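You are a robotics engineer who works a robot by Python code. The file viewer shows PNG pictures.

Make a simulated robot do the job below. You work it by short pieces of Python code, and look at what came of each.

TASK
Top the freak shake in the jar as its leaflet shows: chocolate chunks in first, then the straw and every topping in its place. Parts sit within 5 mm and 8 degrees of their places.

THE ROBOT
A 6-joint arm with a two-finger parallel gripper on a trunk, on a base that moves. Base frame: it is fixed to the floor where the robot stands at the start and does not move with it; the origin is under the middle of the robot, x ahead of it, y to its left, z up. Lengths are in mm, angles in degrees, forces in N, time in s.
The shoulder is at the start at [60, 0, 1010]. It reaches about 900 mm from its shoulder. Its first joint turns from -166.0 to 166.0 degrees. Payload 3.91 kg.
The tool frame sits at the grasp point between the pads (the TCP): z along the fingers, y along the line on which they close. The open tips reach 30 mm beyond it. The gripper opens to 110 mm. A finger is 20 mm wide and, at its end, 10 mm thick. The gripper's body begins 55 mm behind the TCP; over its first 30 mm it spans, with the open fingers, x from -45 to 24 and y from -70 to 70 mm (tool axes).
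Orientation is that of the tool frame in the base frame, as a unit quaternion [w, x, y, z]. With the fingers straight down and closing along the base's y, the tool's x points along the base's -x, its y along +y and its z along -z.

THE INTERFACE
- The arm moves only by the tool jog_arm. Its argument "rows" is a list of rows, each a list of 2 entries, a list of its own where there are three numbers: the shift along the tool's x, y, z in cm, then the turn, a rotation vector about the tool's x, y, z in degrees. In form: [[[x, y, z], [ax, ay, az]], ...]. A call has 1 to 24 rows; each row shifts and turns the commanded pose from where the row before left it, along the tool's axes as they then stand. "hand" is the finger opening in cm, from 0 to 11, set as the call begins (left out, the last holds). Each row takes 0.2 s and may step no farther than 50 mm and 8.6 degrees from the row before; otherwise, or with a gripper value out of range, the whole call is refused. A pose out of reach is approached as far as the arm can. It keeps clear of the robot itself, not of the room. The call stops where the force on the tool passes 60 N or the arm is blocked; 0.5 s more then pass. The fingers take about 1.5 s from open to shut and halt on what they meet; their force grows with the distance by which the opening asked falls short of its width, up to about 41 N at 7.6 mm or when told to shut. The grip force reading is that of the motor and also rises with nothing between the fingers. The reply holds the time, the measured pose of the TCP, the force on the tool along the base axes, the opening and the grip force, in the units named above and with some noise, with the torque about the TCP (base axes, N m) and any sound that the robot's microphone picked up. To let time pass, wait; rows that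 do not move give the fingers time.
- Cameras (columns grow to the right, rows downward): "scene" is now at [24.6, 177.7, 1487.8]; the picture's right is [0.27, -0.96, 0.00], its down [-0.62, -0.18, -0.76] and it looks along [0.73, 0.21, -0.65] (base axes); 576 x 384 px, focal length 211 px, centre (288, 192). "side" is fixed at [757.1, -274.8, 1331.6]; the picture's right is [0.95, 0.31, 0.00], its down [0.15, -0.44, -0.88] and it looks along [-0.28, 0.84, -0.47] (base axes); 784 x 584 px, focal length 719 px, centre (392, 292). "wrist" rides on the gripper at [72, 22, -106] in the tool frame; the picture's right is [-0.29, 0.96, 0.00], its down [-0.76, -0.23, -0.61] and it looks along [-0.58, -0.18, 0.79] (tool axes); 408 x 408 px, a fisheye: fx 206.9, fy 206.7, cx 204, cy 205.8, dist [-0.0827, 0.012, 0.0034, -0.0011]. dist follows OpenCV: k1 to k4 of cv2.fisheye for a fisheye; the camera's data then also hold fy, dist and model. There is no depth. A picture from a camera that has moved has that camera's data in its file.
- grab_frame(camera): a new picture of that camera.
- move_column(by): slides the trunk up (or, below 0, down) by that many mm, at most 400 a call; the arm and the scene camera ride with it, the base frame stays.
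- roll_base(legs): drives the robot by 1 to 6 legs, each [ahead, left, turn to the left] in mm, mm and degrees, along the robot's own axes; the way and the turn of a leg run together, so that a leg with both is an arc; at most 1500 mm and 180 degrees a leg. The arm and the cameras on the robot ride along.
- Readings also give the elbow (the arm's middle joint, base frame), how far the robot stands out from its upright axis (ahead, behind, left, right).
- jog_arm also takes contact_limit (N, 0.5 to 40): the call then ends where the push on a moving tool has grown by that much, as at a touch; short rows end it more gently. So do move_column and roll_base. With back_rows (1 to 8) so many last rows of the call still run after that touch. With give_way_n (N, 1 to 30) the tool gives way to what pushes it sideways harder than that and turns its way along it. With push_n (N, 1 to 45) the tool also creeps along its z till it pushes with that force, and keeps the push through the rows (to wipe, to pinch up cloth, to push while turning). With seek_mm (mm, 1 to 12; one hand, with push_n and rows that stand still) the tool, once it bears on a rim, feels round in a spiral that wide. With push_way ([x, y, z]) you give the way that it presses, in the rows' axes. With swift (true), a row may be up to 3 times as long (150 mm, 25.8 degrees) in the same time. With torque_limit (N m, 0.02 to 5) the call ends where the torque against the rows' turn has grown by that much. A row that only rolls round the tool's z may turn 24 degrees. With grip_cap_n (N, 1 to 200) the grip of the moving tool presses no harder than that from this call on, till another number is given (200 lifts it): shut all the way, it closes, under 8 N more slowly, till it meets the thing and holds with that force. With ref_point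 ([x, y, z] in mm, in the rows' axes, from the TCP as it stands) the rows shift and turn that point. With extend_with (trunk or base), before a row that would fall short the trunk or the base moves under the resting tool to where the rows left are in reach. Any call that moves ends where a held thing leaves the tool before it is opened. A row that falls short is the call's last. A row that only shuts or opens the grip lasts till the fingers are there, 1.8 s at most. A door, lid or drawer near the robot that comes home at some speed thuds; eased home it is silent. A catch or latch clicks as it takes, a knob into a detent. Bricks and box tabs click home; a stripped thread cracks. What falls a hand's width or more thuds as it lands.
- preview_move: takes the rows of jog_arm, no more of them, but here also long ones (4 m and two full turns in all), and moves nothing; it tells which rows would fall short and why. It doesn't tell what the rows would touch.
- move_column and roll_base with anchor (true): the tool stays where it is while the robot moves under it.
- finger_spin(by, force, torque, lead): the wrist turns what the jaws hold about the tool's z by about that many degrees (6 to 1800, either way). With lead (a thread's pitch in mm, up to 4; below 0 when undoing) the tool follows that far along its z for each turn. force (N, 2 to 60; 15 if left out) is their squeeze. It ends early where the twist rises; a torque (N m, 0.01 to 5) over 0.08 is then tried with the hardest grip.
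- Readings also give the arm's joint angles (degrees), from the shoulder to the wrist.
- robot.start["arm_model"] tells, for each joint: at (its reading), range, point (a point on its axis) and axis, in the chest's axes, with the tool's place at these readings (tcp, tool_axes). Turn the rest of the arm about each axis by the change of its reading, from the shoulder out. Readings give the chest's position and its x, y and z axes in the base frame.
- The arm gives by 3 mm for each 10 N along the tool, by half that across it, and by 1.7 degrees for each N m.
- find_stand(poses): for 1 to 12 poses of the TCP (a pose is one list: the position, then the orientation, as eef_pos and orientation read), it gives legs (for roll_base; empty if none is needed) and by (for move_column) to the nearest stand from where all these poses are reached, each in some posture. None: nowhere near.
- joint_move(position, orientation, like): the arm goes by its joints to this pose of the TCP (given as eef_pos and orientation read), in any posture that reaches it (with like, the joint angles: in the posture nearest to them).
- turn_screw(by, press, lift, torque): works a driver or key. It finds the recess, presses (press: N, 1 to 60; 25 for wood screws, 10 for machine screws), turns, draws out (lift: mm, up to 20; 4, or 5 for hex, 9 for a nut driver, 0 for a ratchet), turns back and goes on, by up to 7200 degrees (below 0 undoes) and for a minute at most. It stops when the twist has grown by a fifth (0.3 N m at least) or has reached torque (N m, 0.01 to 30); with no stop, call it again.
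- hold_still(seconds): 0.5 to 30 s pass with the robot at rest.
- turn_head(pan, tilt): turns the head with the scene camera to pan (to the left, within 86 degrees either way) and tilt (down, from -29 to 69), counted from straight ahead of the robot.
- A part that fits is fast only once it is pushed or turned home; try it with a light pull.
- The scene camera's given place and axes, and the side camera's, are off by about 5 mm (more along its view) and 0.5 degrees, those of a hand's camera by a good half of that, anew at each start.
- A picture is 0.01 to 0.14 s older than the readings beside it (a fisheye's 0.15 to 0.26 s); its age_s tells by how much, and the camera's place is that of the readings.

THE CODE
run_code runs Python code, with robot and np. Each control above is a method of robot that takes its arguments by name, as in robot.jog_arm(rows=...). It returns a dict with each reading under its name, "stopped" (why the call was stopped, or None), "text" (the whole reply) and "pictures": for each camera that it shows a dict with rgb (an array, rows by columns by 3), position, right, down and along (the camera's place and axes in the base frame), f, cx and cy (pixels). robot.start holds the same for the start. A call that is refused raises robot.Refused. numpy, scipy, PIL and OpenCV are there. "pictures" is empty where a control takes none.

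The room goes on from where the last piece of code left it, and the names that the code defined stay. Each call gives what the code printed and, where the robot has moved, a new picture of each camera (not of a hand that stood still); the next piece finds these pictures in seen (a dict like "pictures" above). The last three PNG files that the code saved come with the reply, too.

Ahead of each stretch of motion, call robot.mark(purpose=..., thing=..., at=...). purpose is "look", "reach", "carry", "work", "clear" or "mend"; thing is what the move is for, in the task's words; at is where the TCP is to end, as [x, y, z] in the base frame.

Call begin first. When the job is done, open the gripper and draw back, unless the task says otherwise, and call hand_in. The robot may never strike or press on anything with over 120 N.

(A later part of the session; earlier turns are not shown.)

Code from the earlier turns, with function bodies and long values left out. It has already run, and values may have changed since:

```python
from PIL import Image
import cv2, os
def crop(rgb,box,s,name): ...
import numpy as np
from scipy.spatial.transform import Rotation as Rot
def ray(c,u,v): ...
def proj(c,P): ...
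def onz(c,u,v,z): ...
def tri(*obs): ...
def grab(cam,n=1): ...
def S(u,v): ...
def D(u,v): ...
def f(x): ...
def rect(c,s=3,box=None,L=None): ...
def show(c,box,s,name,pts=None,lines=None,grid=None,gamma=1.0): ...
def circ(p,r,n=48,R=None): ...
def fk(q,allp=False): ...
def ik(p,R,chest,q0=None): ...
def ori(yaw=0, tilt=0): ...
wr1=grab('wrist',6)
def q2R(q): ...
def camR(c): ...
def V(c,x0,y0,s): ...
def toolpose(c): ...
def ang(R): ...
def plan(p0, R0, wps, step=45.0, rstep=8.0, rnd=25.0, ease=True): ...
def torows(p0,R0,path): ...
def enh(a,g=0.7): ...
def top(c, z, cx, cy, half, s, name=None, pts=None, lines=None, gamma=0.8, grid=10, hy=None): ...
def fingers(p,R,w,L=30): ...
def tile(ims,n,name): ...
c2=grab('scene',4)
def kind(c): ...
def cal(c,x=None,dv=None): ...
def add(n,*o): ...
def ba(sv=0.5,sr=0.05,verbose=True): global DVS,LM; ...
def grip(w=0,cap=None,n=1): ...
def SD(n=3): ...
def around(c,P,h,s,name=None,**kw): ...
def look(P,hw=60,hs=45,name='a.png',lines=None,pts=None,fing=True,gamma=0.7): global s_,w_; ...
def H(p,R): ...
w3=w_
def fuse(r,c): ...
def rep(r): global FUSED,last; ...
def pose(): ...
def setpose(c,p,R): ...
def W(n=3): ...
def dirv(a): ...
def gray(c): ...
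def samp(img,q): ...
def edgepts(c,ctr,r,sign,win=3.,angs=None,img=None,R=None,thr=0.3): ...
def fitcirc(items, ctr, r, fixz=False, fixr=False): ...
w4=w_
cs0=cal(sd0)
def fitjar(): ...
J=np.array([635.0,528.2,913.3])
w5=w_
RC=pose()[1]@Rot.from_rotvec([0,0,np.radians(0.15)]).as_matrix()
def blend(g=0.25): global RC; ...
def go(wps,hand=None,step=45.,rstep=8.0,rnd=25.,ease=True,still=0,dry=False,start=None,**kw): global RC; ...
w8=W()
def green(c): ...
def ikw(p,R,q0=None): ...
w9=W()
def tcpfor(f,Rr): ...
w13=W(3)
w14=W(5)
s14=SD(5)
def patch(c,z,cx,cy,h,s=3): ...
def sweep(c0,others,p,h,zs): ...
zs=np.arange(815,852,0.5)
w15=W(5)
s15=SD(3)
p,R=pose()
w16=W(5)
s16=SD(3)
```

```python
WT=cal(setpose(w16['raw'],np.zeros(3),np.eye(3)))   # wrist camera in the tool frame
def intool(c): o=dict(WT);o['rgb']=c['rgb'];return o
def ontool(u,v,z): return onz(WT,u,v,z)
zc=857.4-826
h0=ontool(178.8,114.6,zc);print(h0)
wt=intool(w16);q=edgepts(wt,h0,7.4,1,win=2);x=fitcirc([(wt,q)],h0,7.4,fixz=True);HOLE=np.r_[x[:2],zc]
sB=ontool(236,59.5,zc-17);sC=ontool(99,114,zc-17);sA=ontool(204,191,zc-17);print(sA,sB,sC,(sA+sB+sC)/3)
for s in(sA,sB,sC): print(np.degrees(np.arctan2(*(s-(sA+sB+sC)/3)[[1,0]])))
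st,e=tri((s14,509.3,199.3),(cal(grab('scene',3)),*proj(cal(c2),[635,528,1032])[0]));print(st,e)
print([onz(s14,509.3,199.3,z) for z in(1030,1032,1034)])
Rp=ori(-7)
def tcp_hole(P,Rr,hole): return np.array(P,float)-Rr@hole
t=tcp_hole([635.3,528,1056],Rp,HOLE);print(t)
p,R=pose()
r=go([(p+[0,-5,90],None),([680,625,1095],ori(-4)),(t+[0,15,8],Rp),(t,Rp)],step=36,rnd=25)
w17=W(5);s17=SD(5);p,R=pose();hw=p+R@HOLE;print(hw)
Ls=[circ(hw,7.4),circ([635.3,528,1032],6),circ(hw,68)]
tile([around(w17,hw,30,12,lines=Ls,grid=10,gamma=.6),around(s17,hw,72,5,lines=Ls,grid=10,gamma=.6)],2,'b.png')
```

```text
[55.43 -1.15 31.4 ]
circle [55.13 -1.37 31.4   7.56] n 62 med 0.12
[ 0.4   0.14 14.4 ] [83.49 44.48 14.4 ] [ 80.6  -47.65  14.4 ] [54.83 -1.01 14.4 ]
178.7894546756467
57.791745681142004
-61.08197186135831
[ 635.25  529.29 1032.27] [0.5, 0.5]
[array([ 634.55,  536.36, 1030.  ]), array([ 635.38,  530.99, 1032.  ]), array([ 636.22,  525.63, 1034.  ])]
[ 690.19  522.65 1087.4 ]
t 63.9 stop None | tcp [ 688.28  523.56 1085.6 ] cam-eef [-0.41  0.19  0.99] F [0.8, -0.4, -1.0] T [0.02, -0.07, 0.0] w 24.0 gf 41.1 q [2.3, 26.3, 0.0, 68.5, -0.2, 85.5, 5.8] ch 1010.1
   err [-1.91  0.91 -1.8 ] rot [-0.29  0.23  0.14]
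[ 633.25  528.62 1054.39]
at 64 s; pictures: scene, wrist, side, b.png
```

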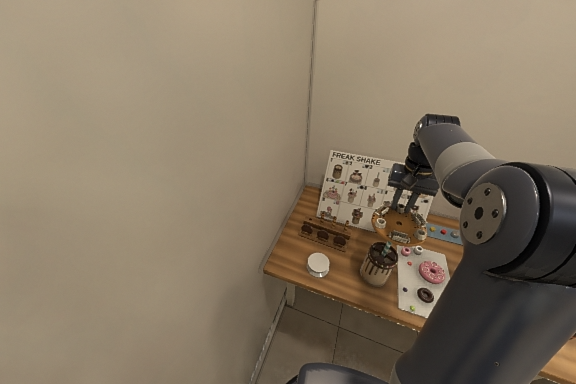

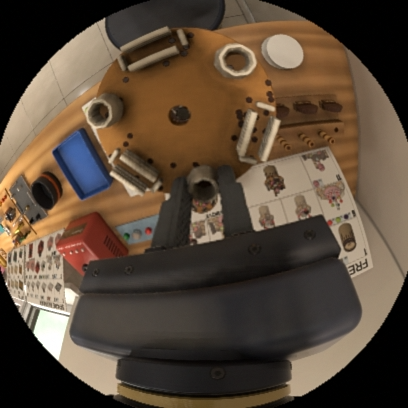

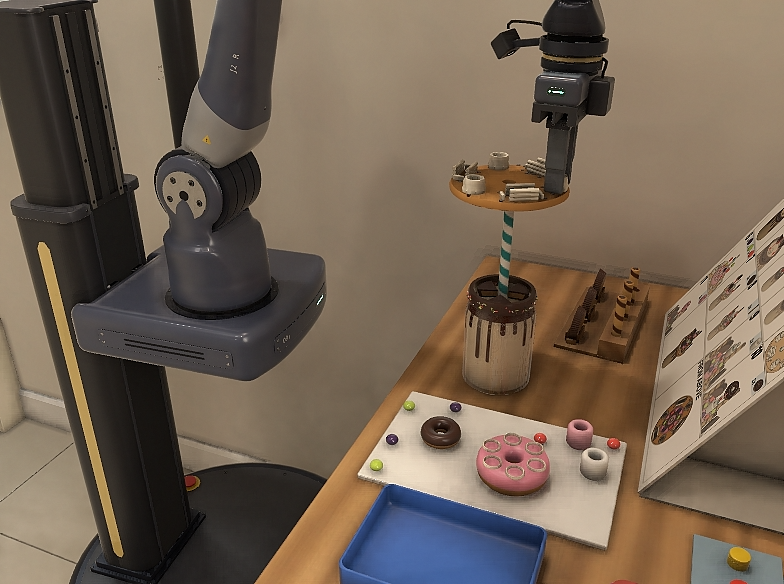

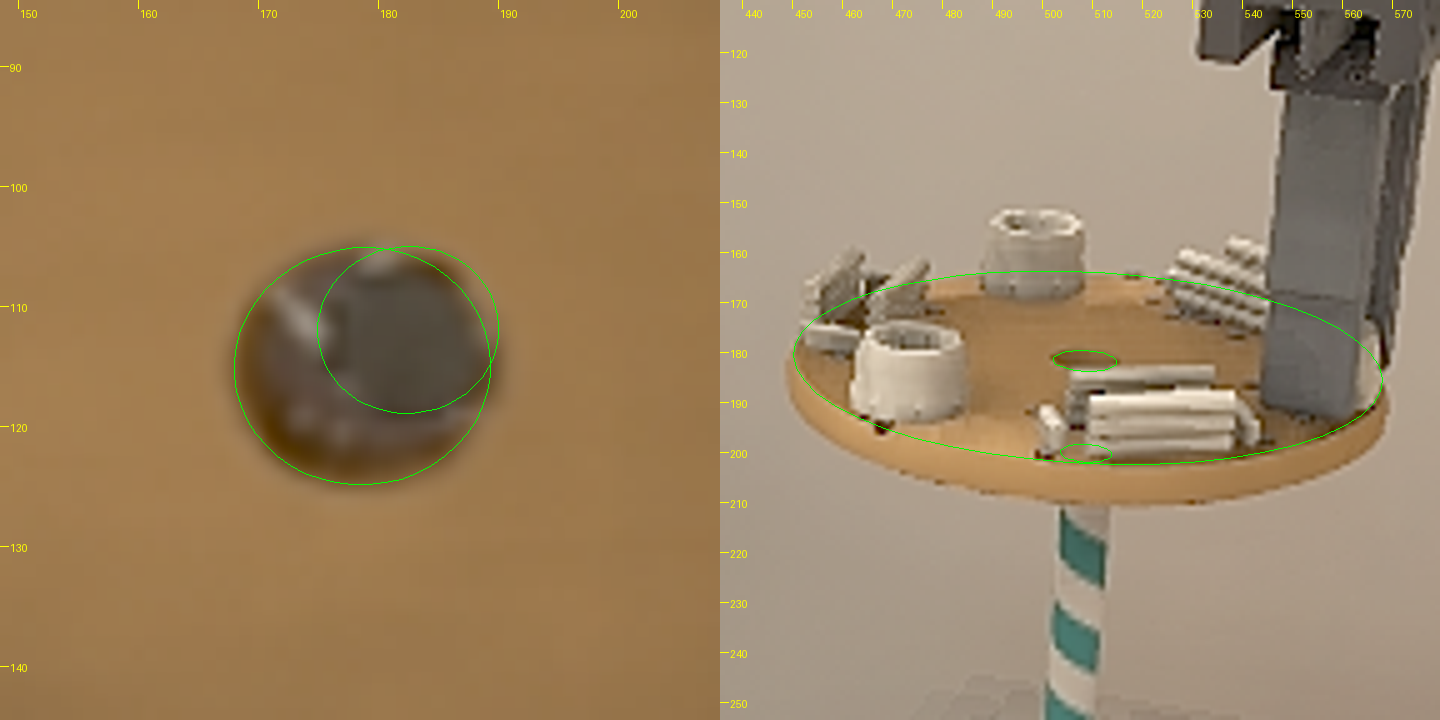

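```python
ST=np.array([635.8,528.7,1032.3])
r=go([(p+(ST+[0,0,13]-hw),None)],step=10)
w18=W(5);s18=SD(5);p,R=pose();hw=p+R@HOLE;print(hw)
Ls=[circ(hw,7.5),circ(hw-[0,0,10],7.5),circ(ST,6)]
tile([top(w18,1032.3,635.5,528.5,14,25,lines=[circ(ST,6),circ(ST,5)],pts=[hw],grid=2,gamma=.5),around(s18,hw,72,5,lines=Ls,grid=10,gamma=.6)],2,'b.png')
```

```text
t 64.8 stop None | tcp [ 691.06  524.42 1077.12] cam-eef [1.2  0.06 0.73] F [0.5, -0.5, -1.2] T [-0.04, -0.09, 0.03] w 24.0 gf 40.7 q [2.2, 27.0, 0.0, 69.0, -0.2, 84.2, 5.9] ch 1010.1
   err [0.24 0.78 0.61] rot [-0.19  0.26  0.06]
[ 635.99  529.54 1046.  ]
at 65 s; pictures: scene, wrist, side, b.png
```

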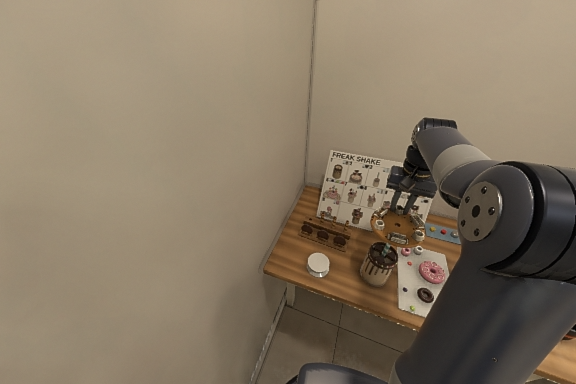

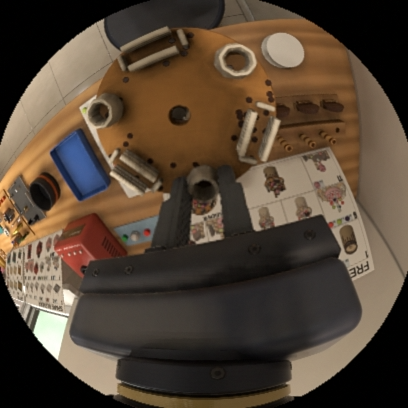

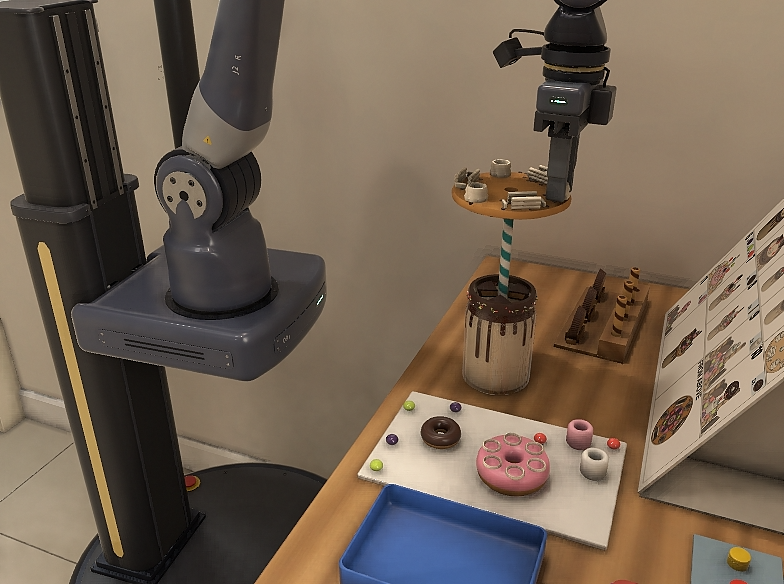

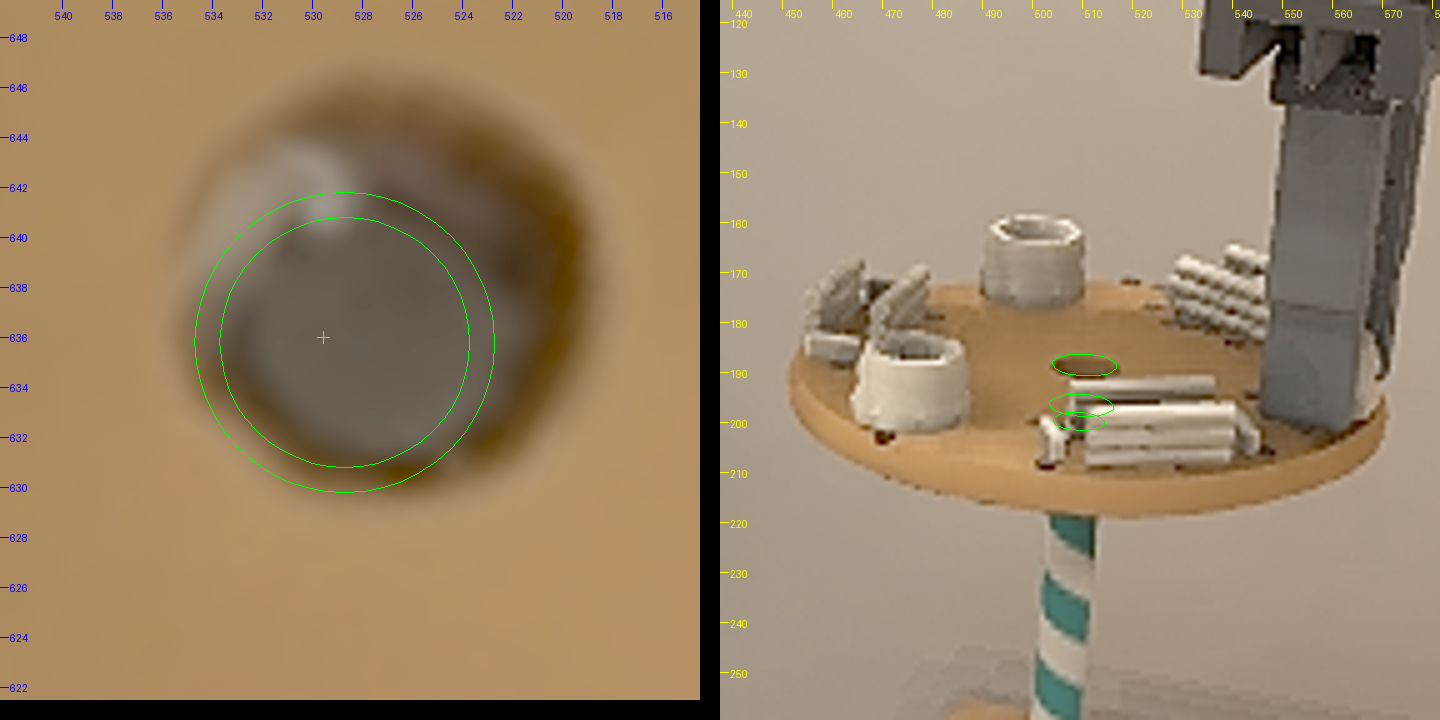

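```python
p,R=pose()
r=go([(p+[-0.5,-1.1,-2.5],None),(p+[-0.5,-1.1,-20],None),(p+[-0.9,-1.3,-129],None)],step=5.5,rnd=0,ease=False,contact_limit=3)
w19=W(3);s19=SD(3);p,R=pose();hw=p+R@HOLE;print(hw)
Ls=[circ(hw,7.5),circ(hw,68)]
tile([show(w19,(90,0,300,220),3,None,grid=10,gamma=.7),around(s19,hw,72,5,lines=Ls,grid=10,gamma=.6)],2,'b.png')
```

```text
t 70.6 stop stopped in row 24: the force on the tool changed by as much as was asked; the commanded pose now lies on the row's line, as far along as the tool got | tcp [691.49 523.18 956.69] cam-eef [0.62 0.94 2.29] F [0.1, -0.3, -1.5] T [-0.03, -0.07, 0.03] w 24.0 gf 40.5 q [2.4, 33.6, 0.0, 81.0, -0.2, 65.7, 5.8] ch 1010.1
["stopped in row 24: the force on the tool changed by as much as was asked; the commanded pose now lies on the row's line, as far along as the tool got"]
   err [1.33 0.06 8.57] rot [-0.07  0.16  0.11]
[636.43 528.28 925.54]
at 71 s; pictures: scene, wrist, side, b.png
```

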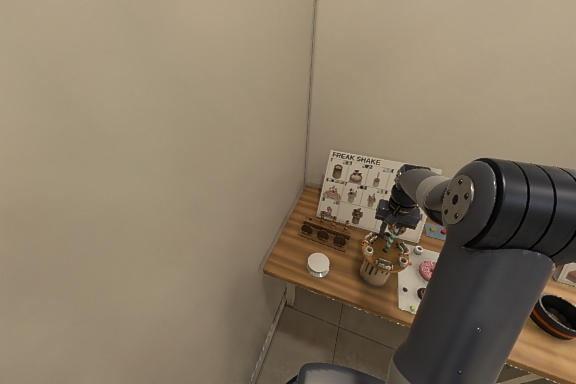

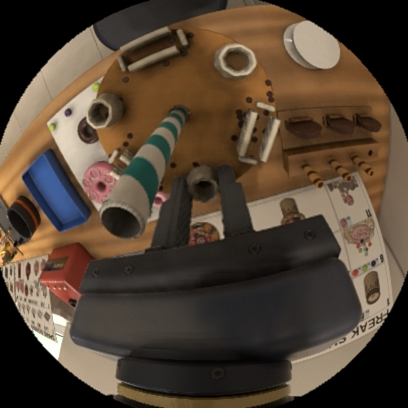

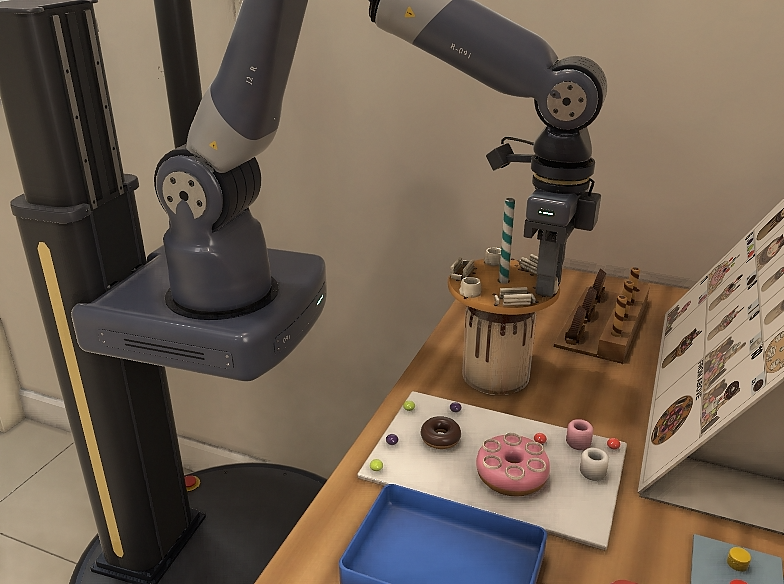

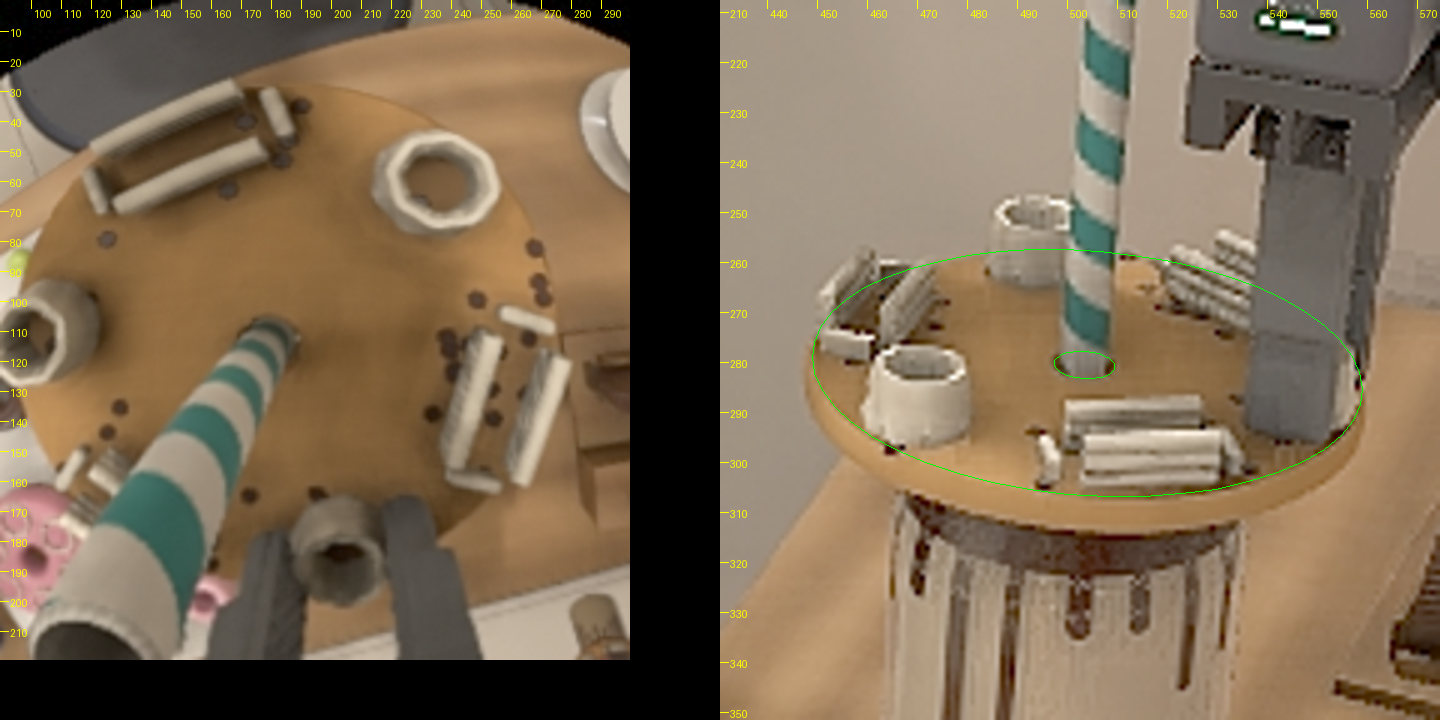

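```python
robot.mark(purpose='clear',thing='cookie lid',at=[695,520,985])
r=grip(34)
w20=W(4);s20=SD(4)
G=np.array([0,0,25.5])
for yaw in(-7,53,-67):
    Rr=ori(yaw,-28)
    print(yaw,[ikw(np.array([635.5,528.5,z])-Rr@G,Rr) for z in(1075,950)])
for yaw in(13.3,73.3):
    Rr=ori(yaw,-28);print(yaw,ikw(np.array([691,339,799.5])-Rr@G,Rr))
print(ori(0,-28))
# leaflet top view, from the closest picture
Image.fromarray(enh(rect(cal(w3['raw']),9,(290,205,400,305)))).save('a.png')
DC=np.array([691.1,339.2,799.5])
tile([top(w20,924,635,528,80,4,gamma=.7,grid=20,lines=[circ(J,40),circ(J,68)]),around(cs0,DC,45,7,lines=[circ(DC,40),circ(DC+[0,0,12.5],27),circ(DC-[0,0,12.5],27)],gamma=.7),top(cal(w3['raw']),799.5,691,339,50,6,lines=[circ(DC,40)],gamma=.7)],3,'b.png')
```

```text
t 71.2 stop None | tcp [691.25 523.29 956.57] cam-eef [-0.48 -0.04  2.25] F [1.1, -0.1, 0.3] T [0.0, -0.02, 0.01] w 34.2 gf 0.0 q [2.4, 33.4, 0.0, 81.3, -0.1, 65.1, 5.7] ch 1010.1
['mean force: [0.01, -0.07, -0.32]']
-7 [(array([  3.19,  35.2 ,   0.  ,  57.47,   2.61, 115.  ,   5.57]), 0.8), (array([ 3.19, 41.32,  0.  , 69.8 ,  2.38, 96.75,  4.74]), 0.0)]
53 [(array([ -8.48,  29.52,   0.  ,  66.04, -19.45, 104.73, -44.87]), 0.0), (array([ -8.48,  36.36,   0.  ,  78.18, -18.82,  86.78, -38.64]), 0.0)]
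-67 [(array([14.13, 26.68,  0.  , 70.12, 22.69, 99.68, 54.69]), 0.0), (array([14.13, 33.92,  0.  , 82.17, 22.59, 81.86, 47.29]), 0.0)]
13.3 (array([ 17.67,  65.05,   0.  ,  53.53, -13.49,  86.28, -25.87]), 0.0)
73.3 (array([ 11.51,  53.83,   0.  ,  77.74, -33.87,  56.85, -62.56]), 0.0)
[[-0.88  0.   -0.47]
 [ 0.    1.    0.  ]
 [ 0.47  0.   -0.88]]
at 71 s; pictures: scene, wrist, side, a.png, b.png
```

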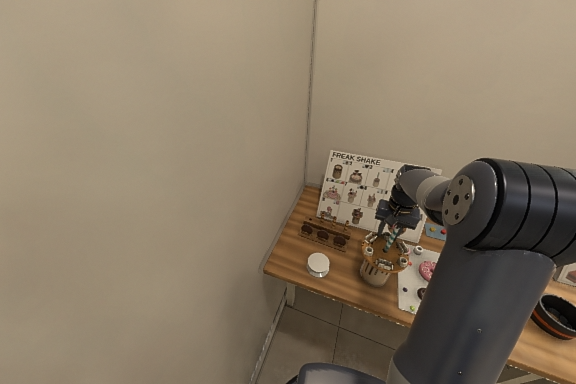

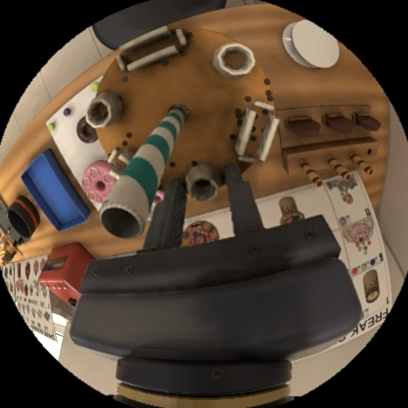

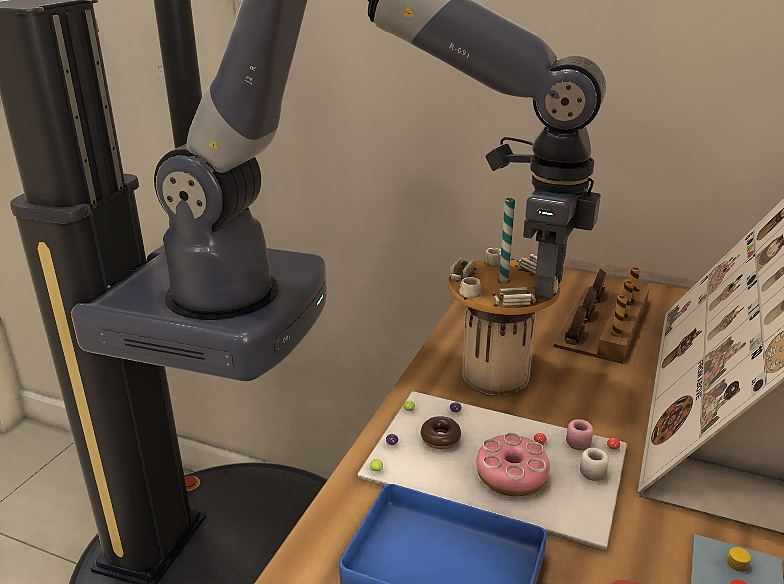

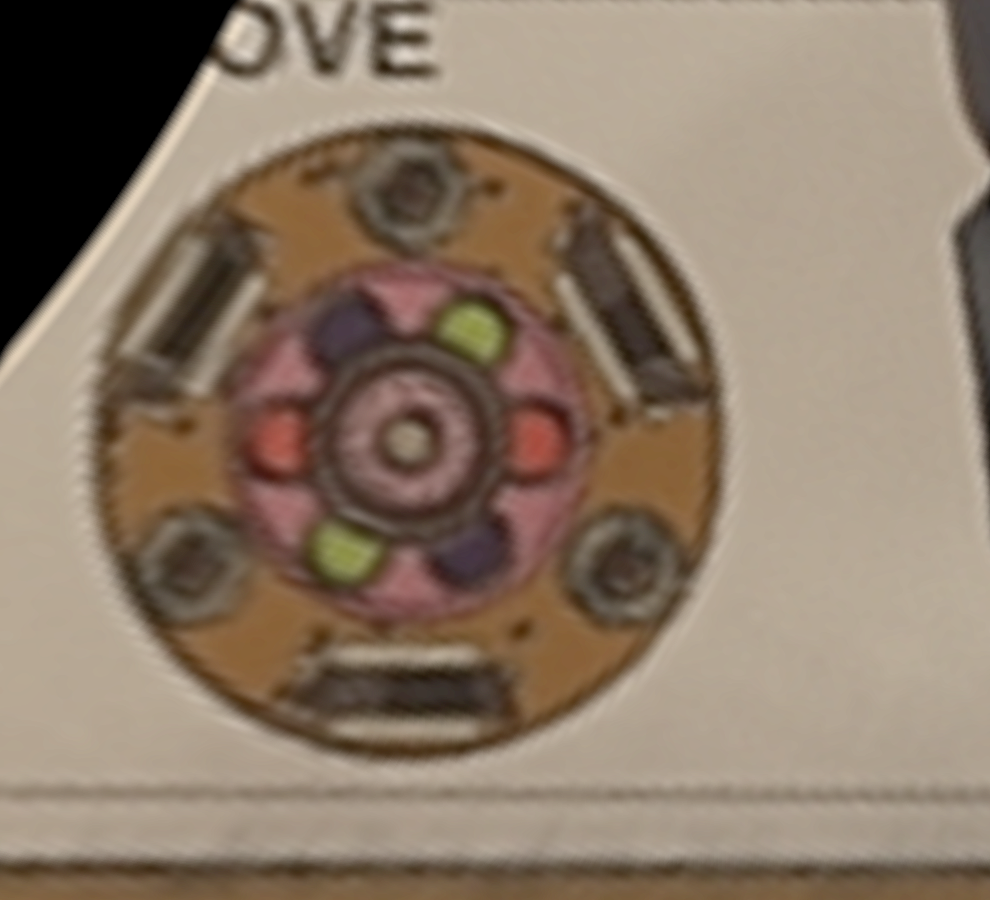

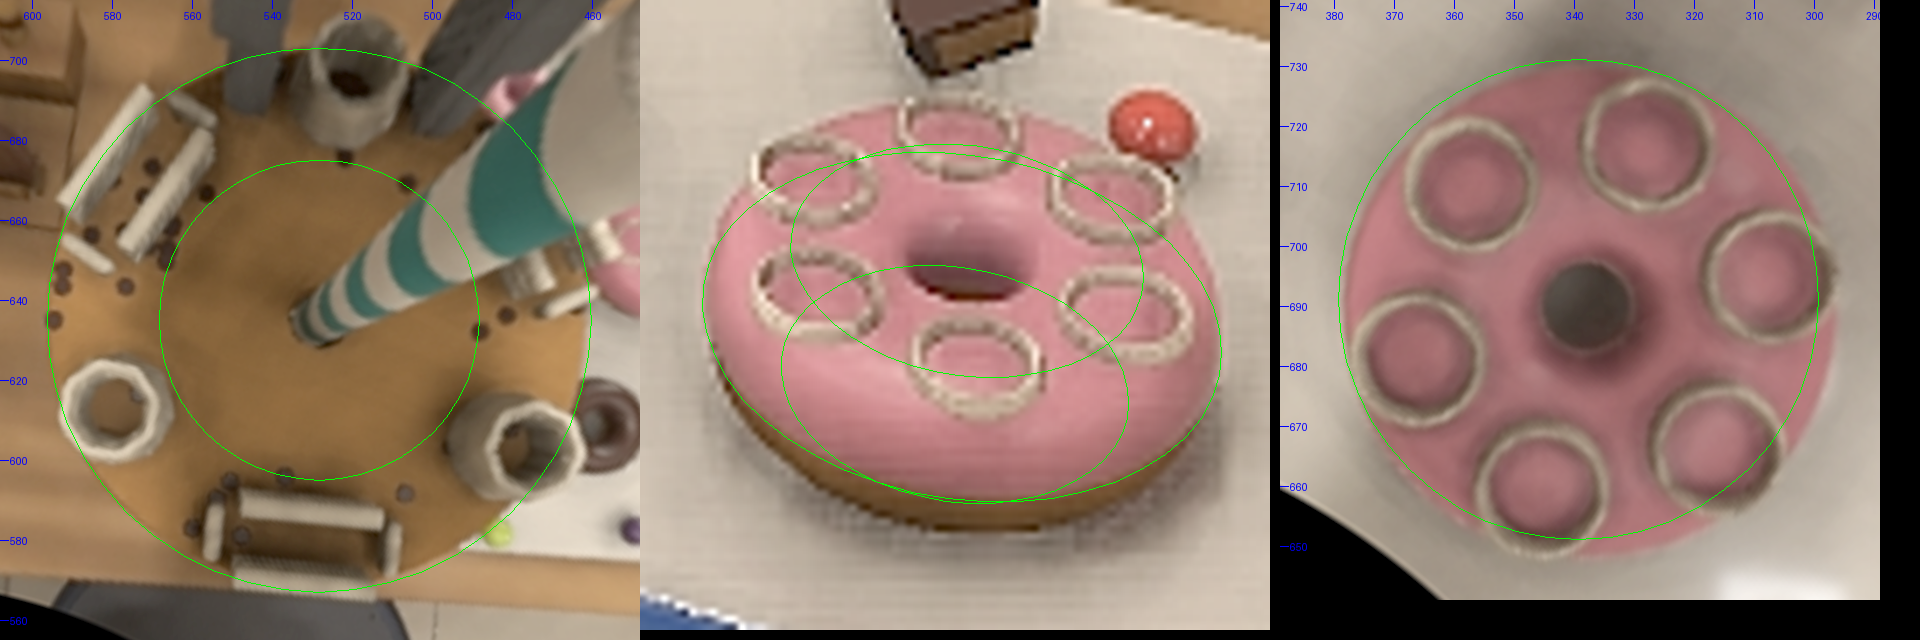

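```python
Rg=ori(13.3,-28)
tg=DC-Rg@G
robot.mark(purpose='reach',thing='pink doughnut',at=list(tg))
p,R=pose()
r=go([(p+[0,0,32],None)],step=25,ease=False)
r=go([(p+[25,-70,55],ori(-2,-6)),(tg+[5,20,120],ori(11,-25)),(tg+[0,0,35],Rg)],hand=94,rnd=30)
w21=W(4);s21=SD(4)
tile([top(w21,814.3,691,339,60,6,gamma=.7,pts=[LM['ring%d'%i] for i in range(6)]),around(s21,DC,60,6,lines=fingers(*pose(),94,24),gamma=.7)],2,'b.png')
```

```text
t 71.9 stop None | tcp [691.34 523.5  988.96] cam-eef [-0.19  0.66  0.2 ] F [0.5, 0.4, 0.2] T [0.0, 0.01, -0.01] w 34.2 gf 0.0 q [2.4, 31.0, 0.0, 79.0, -0.1, 69.8, 5.8] ch 1010.1
   err [0.09 0.21 0.39] rot [ 0.   -0.35  0.01]
t 74.0 stop None | tcp [702.82 341.29 855.52] cam-eef [-0.59  0.65  0.73] F [-0.7, -0.5, 0.4] T [0.01, 0.02, -0.02] w 94.5 gf 0.0 q [17.8, 61.8, 0.0, 53.6, -13.3, 89.3, -26.6] ch 1010.4
   err [ 0.07 -0.66 -1.5 ] rot [ 0.06 -0.07 -0.15]
at 74 s; pictures: scene, wrist, side, b.png
```

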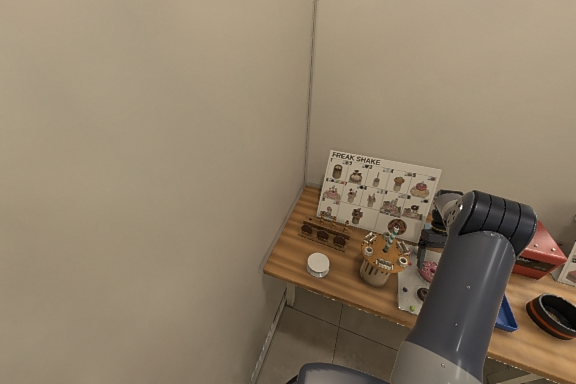

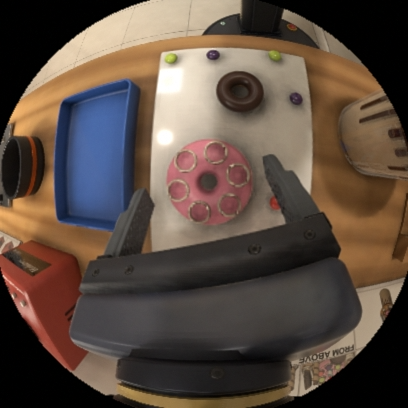

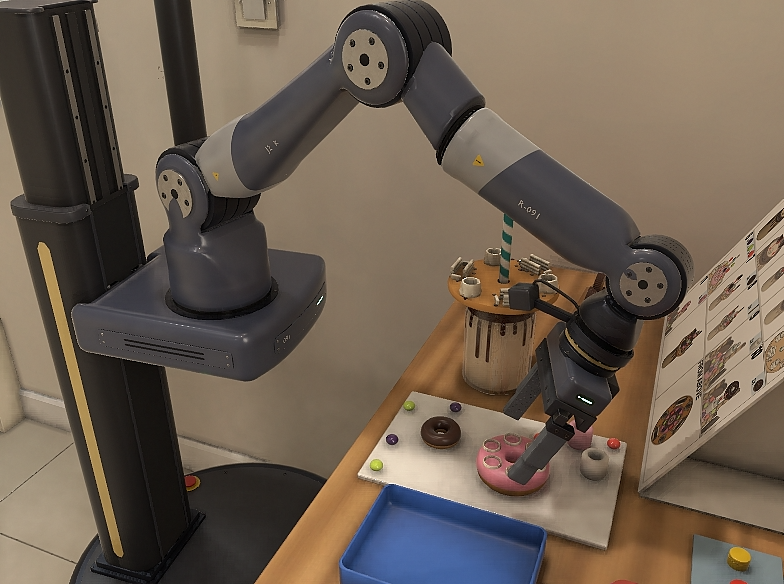

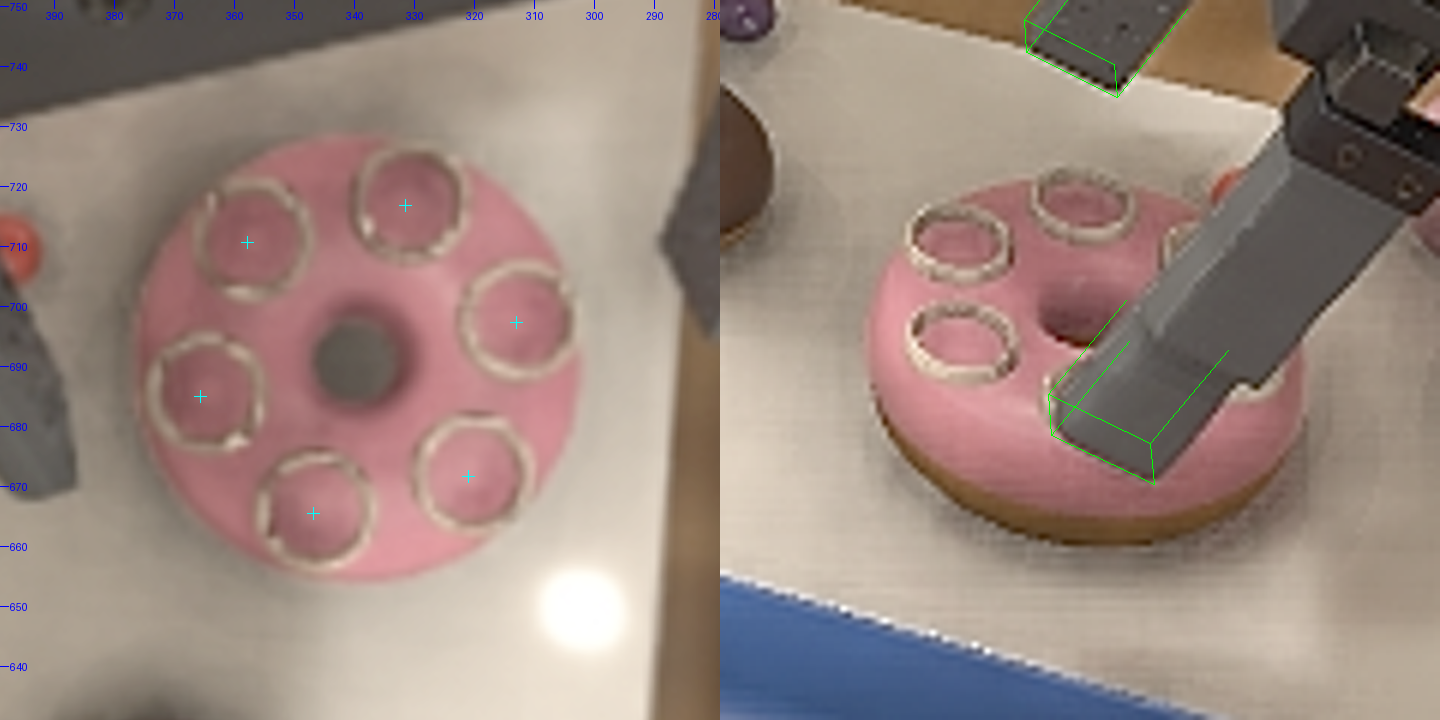

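```python
r=go([(tg+[0.4,-0.7,0.6],Rg)],step=14)
r=grip(0,cap=16)
w22=W(4);p22=pose()
assert 74<r['grip_width']<84
robot.mark(purpose='carry',thing='pink doughnut',at=[643,539,974])
Rp=ori(53,-28)
ring_t=lambda w,pz:None
p,R=pose()
DT=R.T@(DC+[0.4,-0.7,0]-p);print('doughnut in tool',DT)
t=ST+[0,0,12.5+16]-Rp@DT
r=go([(p+[0,0,60],None),([690,385,1060],ori(38,-28)),(t+[8,-50,22],ori(50,-28)),(t,Rp)],step=42,rnd=30)
w23=W(5);s23=SD(5);p,R=pose();dw=p+R@DT;print(dw)
tile([show(w22,(130,115,280,255),5,None,grid=10,gamma=.6),show(w23,(130,115,280,255),5,None,grid=10,gamma=.6,lines=[circ(ST,6),circ(dw,7.5),circ(dw,40)]),top(w23,1032.3,635.5,528.5,14,25,lines=[circ(ST,6),circ(ST,5)],pts=[dw],grid=2,gamma=.5),around(s23,dw,60,6,lines=[circ(ST,6),circ(dw,40)],grid=10,gamma=.6)],2,'b.png')
```

```text
t 75.3 stop None | tcp [703.88 341.32 822.08] cam-eef [-1.41 -0.94  0.94] F [0.3, -0.2, -0.2] T [0.0, 0.01, -0.02] w 94.5 gf 0.1 q [17.8, 64.8, 0.0, 53.7, -13.3, 86.2, -25.9] ch 1010.4
   err [ 0.73  0.07 -0.53] rot [ 0.08 -0.11 -0.11]
t 76.7 stop None | tcp [702.21 340.9  822.94] cam-eef [0.38 1.32 1.15] F [-1.0, -0.6, 2.1] T [-0.02, 0.04, -0.01] w 78.2 gf 14.1 q [17.8, 64.9, 0.0, 53.5, -13.3, 86.5, -25.9] ch 1010.5
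['mean force: [-0.16, -0.3, 0.42]']
doughnut in tool [-1.35  0.05 25.85]
t 79.6 stop None | tcp [ 644.54  536.71 1086.38] cam-eef [ 0.47  1.04 -0.38] F [-0.6, -1.0, 0.1] T [0.04, -0.02, 0.0] w 78.2 gf 14.1 q [-8.2, 30.1, 0.0, 67.1, -19.2, 103.1, -44.7] ch 1010.0
   err [ 2.12 -0.7   2.12] rot [0.23 0.14 0.21]
[ 637.9   528.07 1062.9 ]
at 80 s; pictures: scene, wrist, side, b.png
```

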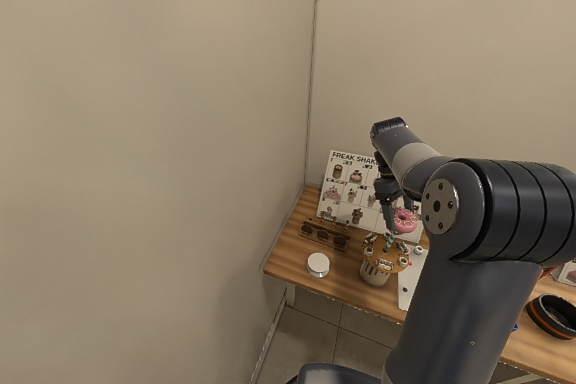

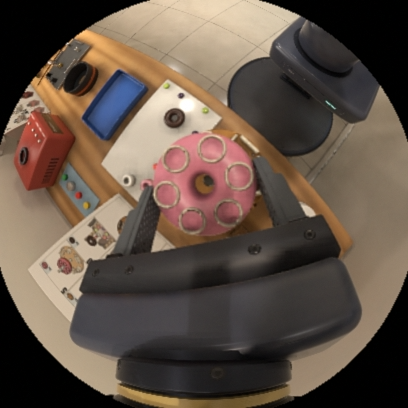

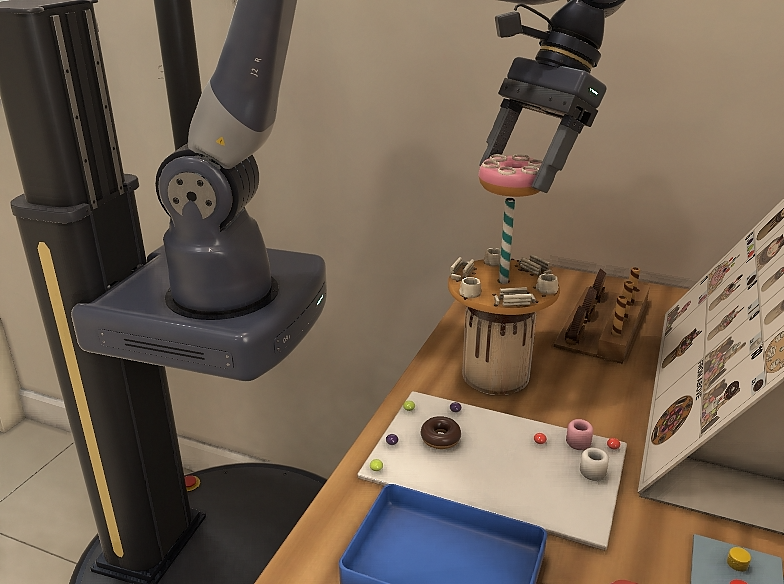

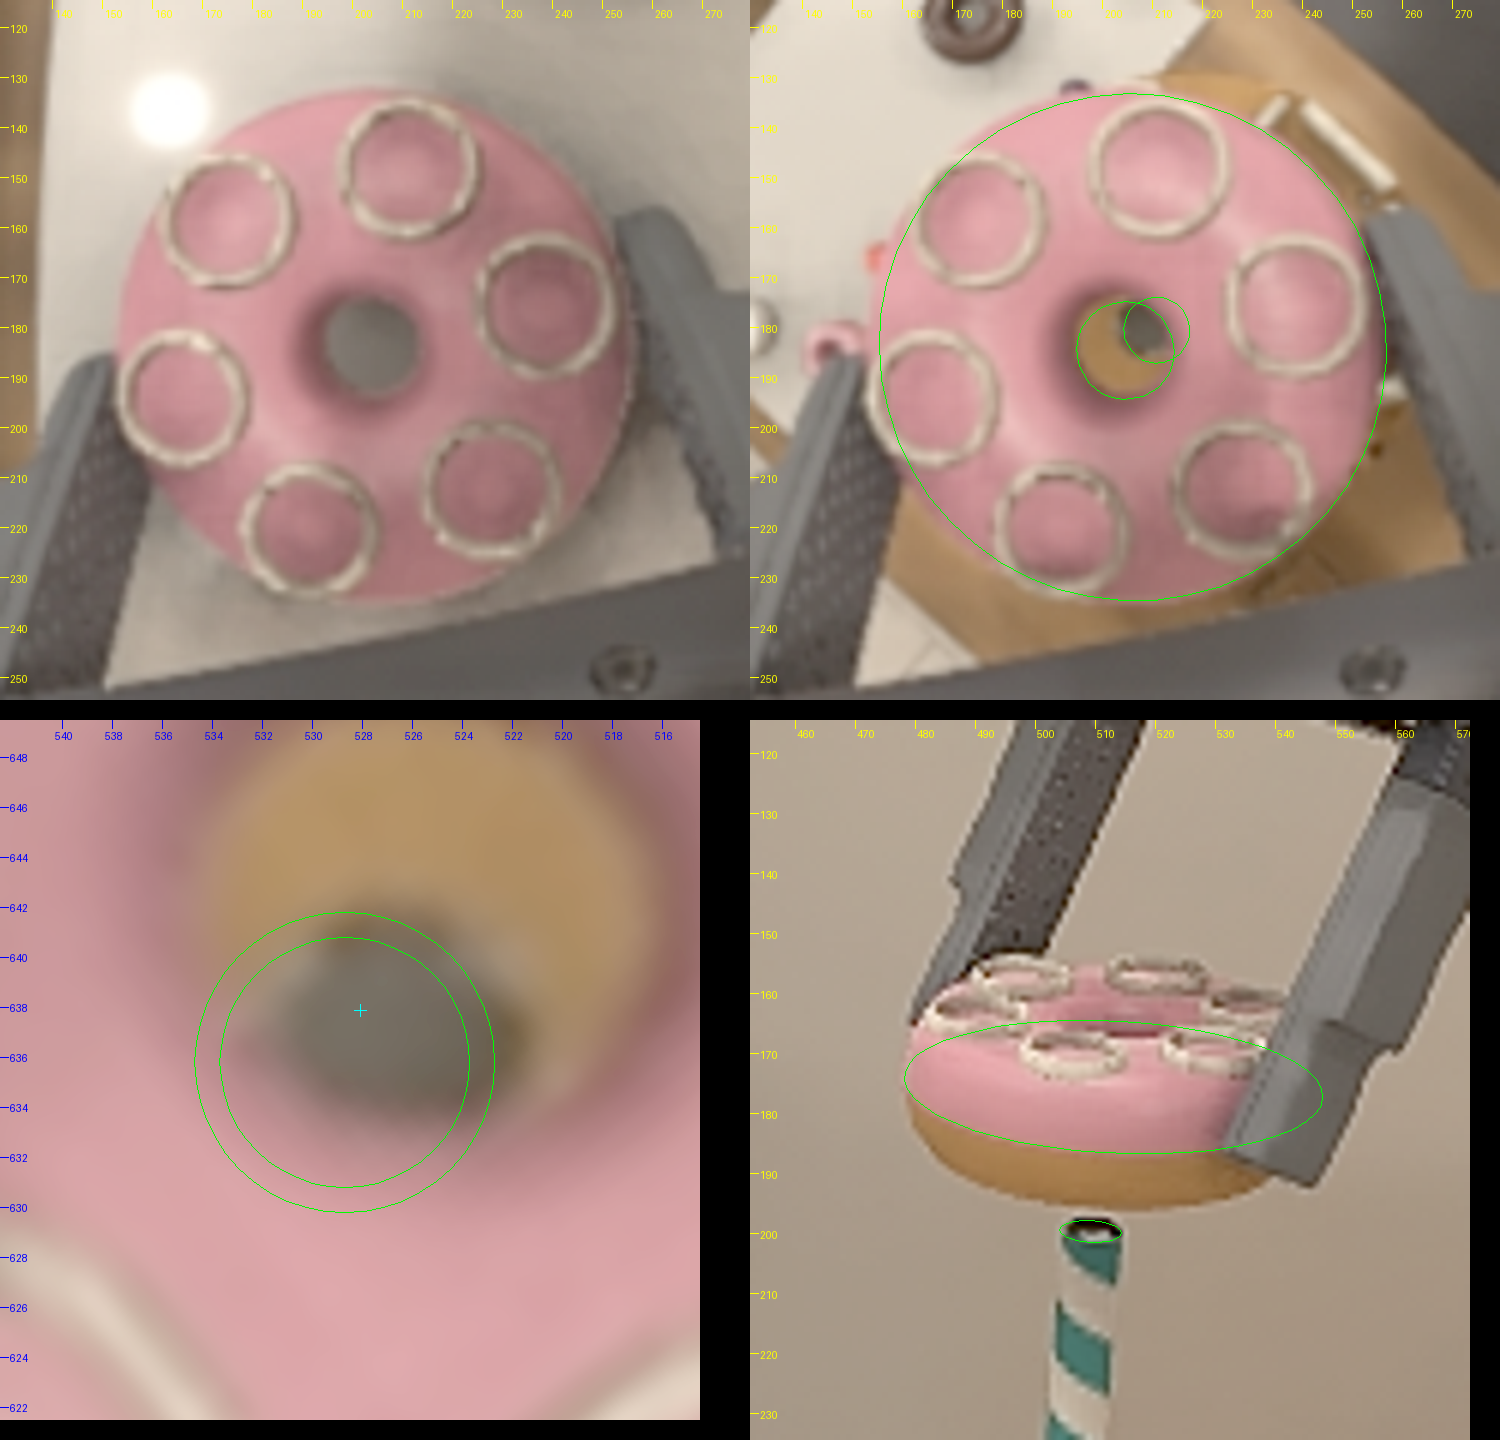

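```python
Wv=V(w23,130,115,5)
RT=[(409,173),(546,306),(492,489),(310,531),(183,399),(229,221)]
rings=np.array([onz(*Wv(*q),dw[2]+14.8) for q in RT]);rc=rings.mean(0);print(rc,np.degrees(np.arctan2(*(rings-rc).T[[1,0]])),np.linalg.norm(rings-rc,axis=1))
hc=onz(w23,204.0,183.4,dw[2]);print(hc)
SK=np.array([onz(w20,203,191,941),onz(w20,235,59.5,941),onz(w20,98,115,941)]);print(SK,SK.mean(0),np.degrees(np.arctan2(*(SK-SK.mean(0)).T[[1,0]])))
p,R=pose();DT=R.T@((hc+rc-[0,0,14.8])/2-p);print(DT)
stw=np.array([635.8,527.1,1032.3])
r=go([(p+(stw+[0,0,15]-(p+R@DT)),None)],step=10)
w24=W(5);s24=SD(5);p,R=pose();dw=p+R@DT;print(dw)
tile([top(w24,1032.3,635.5,528.5,14,25,lines=[circ(stw,6),circ(stw,5)],pts=[dw],grid=2,gamma=.5),around(s24,dw,60,6,lines=[circ(ST,6),circ(dw,40)],grid=10,gamma=.6)],2,'b.png')
```

```text
[ 637.48  527.29 1077.7 ] [-157.21  143.37   83.26   22.55  -37.21  -97.3 ] [26.12 26.68 26.47 26.61 26.59 26.43]
[ 637.41  527.16 1062.9 ]
[[691.32 522.47 941.  ]
 [613.52 577.   941.  ]
 [605.63 483.91 941.  ]] [636.82 527.8  941.  ] [  -5.58  115.34 -125.41]
[-0.52 -0.1  26.29]
t 80.4 stop None | tcp [ 642.04  536.25 1069.53] cam-eef [1.12 1.49 0.42] F [-0.1, 0.2, -0.4] T [0.03, -0.03, 0.02] w 78.2 gf 13.8 q [-8.2, 30.3, 0.0, 69.6, -19.0, 100.5, -43.9] ch 1010.0
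   err [-0.86 -0.34 -1.25] rot [0.16 0.14 0.15]
[ 634.92  526.76 1046.05]
at 80 s; pictures: scene, wrist, side, b.png
```

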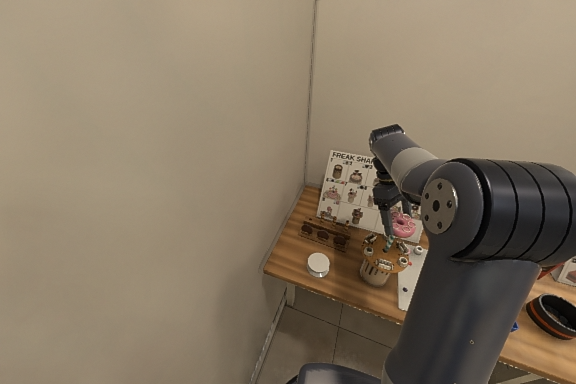

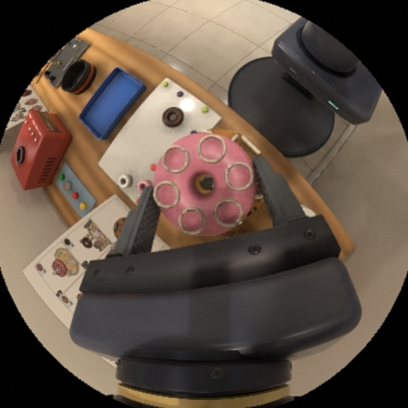

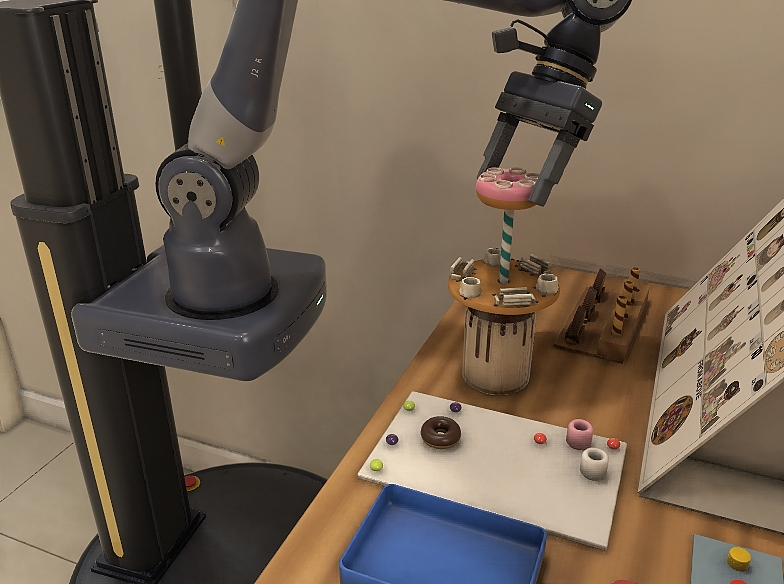

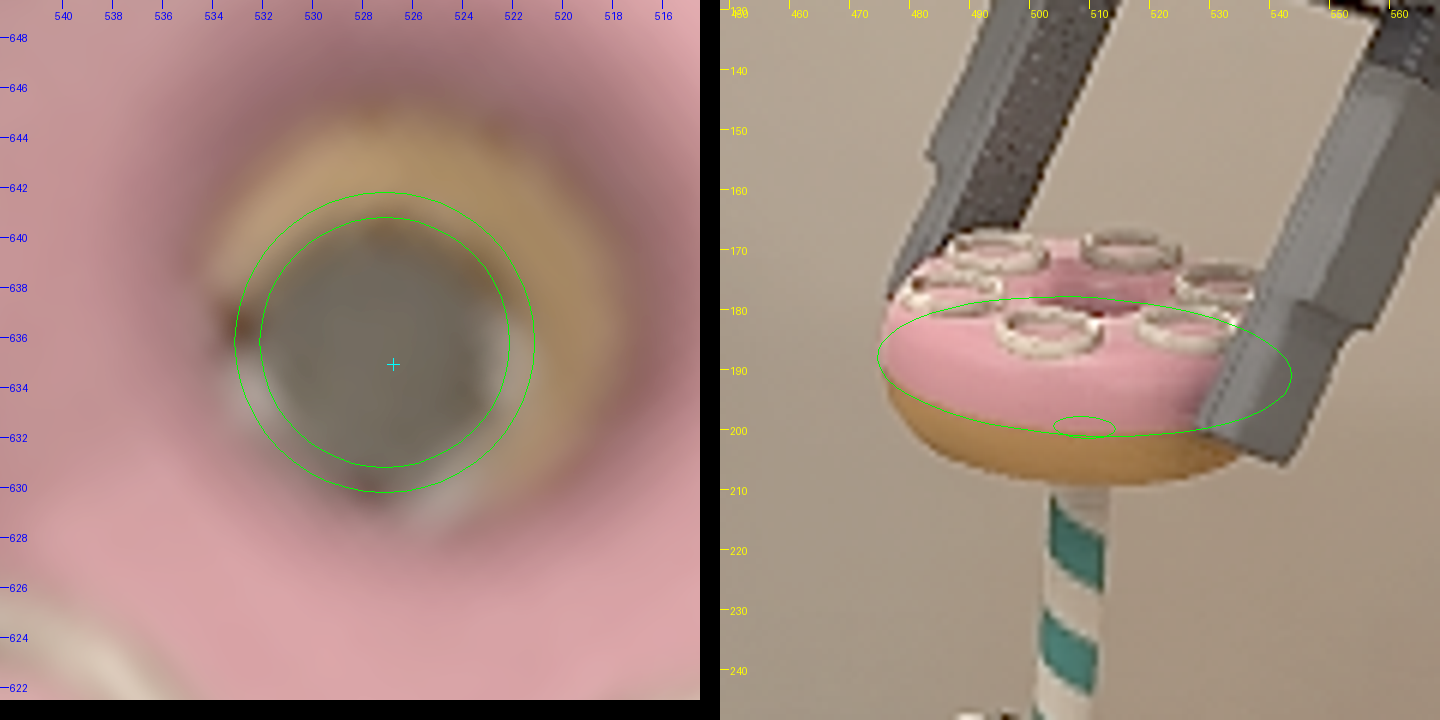

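```python
p,R=pose();Rq=Rot.from_euler('z',2,degrees=True).as_matrix()@RC
d0=p+RC@DT
def at(d,Rr): return d0+np.array(d)-Rr@DT
r=go([(at([0.3,0.6,-5],RC),RC),(at([0.3,0.6,-25],RC),RC),(at([0.4,0.8,942.5-d0[2]],Rq),Rq)],step=5,rnd=0,ease=False,contact_limit=3)
w25=W(4);s25=SD(4);p,R=pose();dw=p+R@DT;print(dw)
tile([show(w25,(110,90,300,260),4,None,grid=10,gamma=.6),around(s25,dw,60,6,lines=[circ(dw,40)]+fingers(p,R,78.2,24),grid=10,gamma=.6)],2,'b.png')
```

```text
t 85.0 stop None | tcp [640.38 537.81 966.82] cam-eef [ 0.28 -0.31 -1.27] F [0.3, -0.1, -0.1] T [0.01, 0.02, -0.02] w 78.2 gf 14.0 q [-8.6, 36.1, 0.0, 79.8, -19.4, 84.7, -39.9] ch 1010.0
   err [-1.71  0.52  0.85] rot [ 0.05 -0.18 -0.03]
[633.7  528.06 943.32]
at 85 s; pictures: scene, wrist, side, b.png
```

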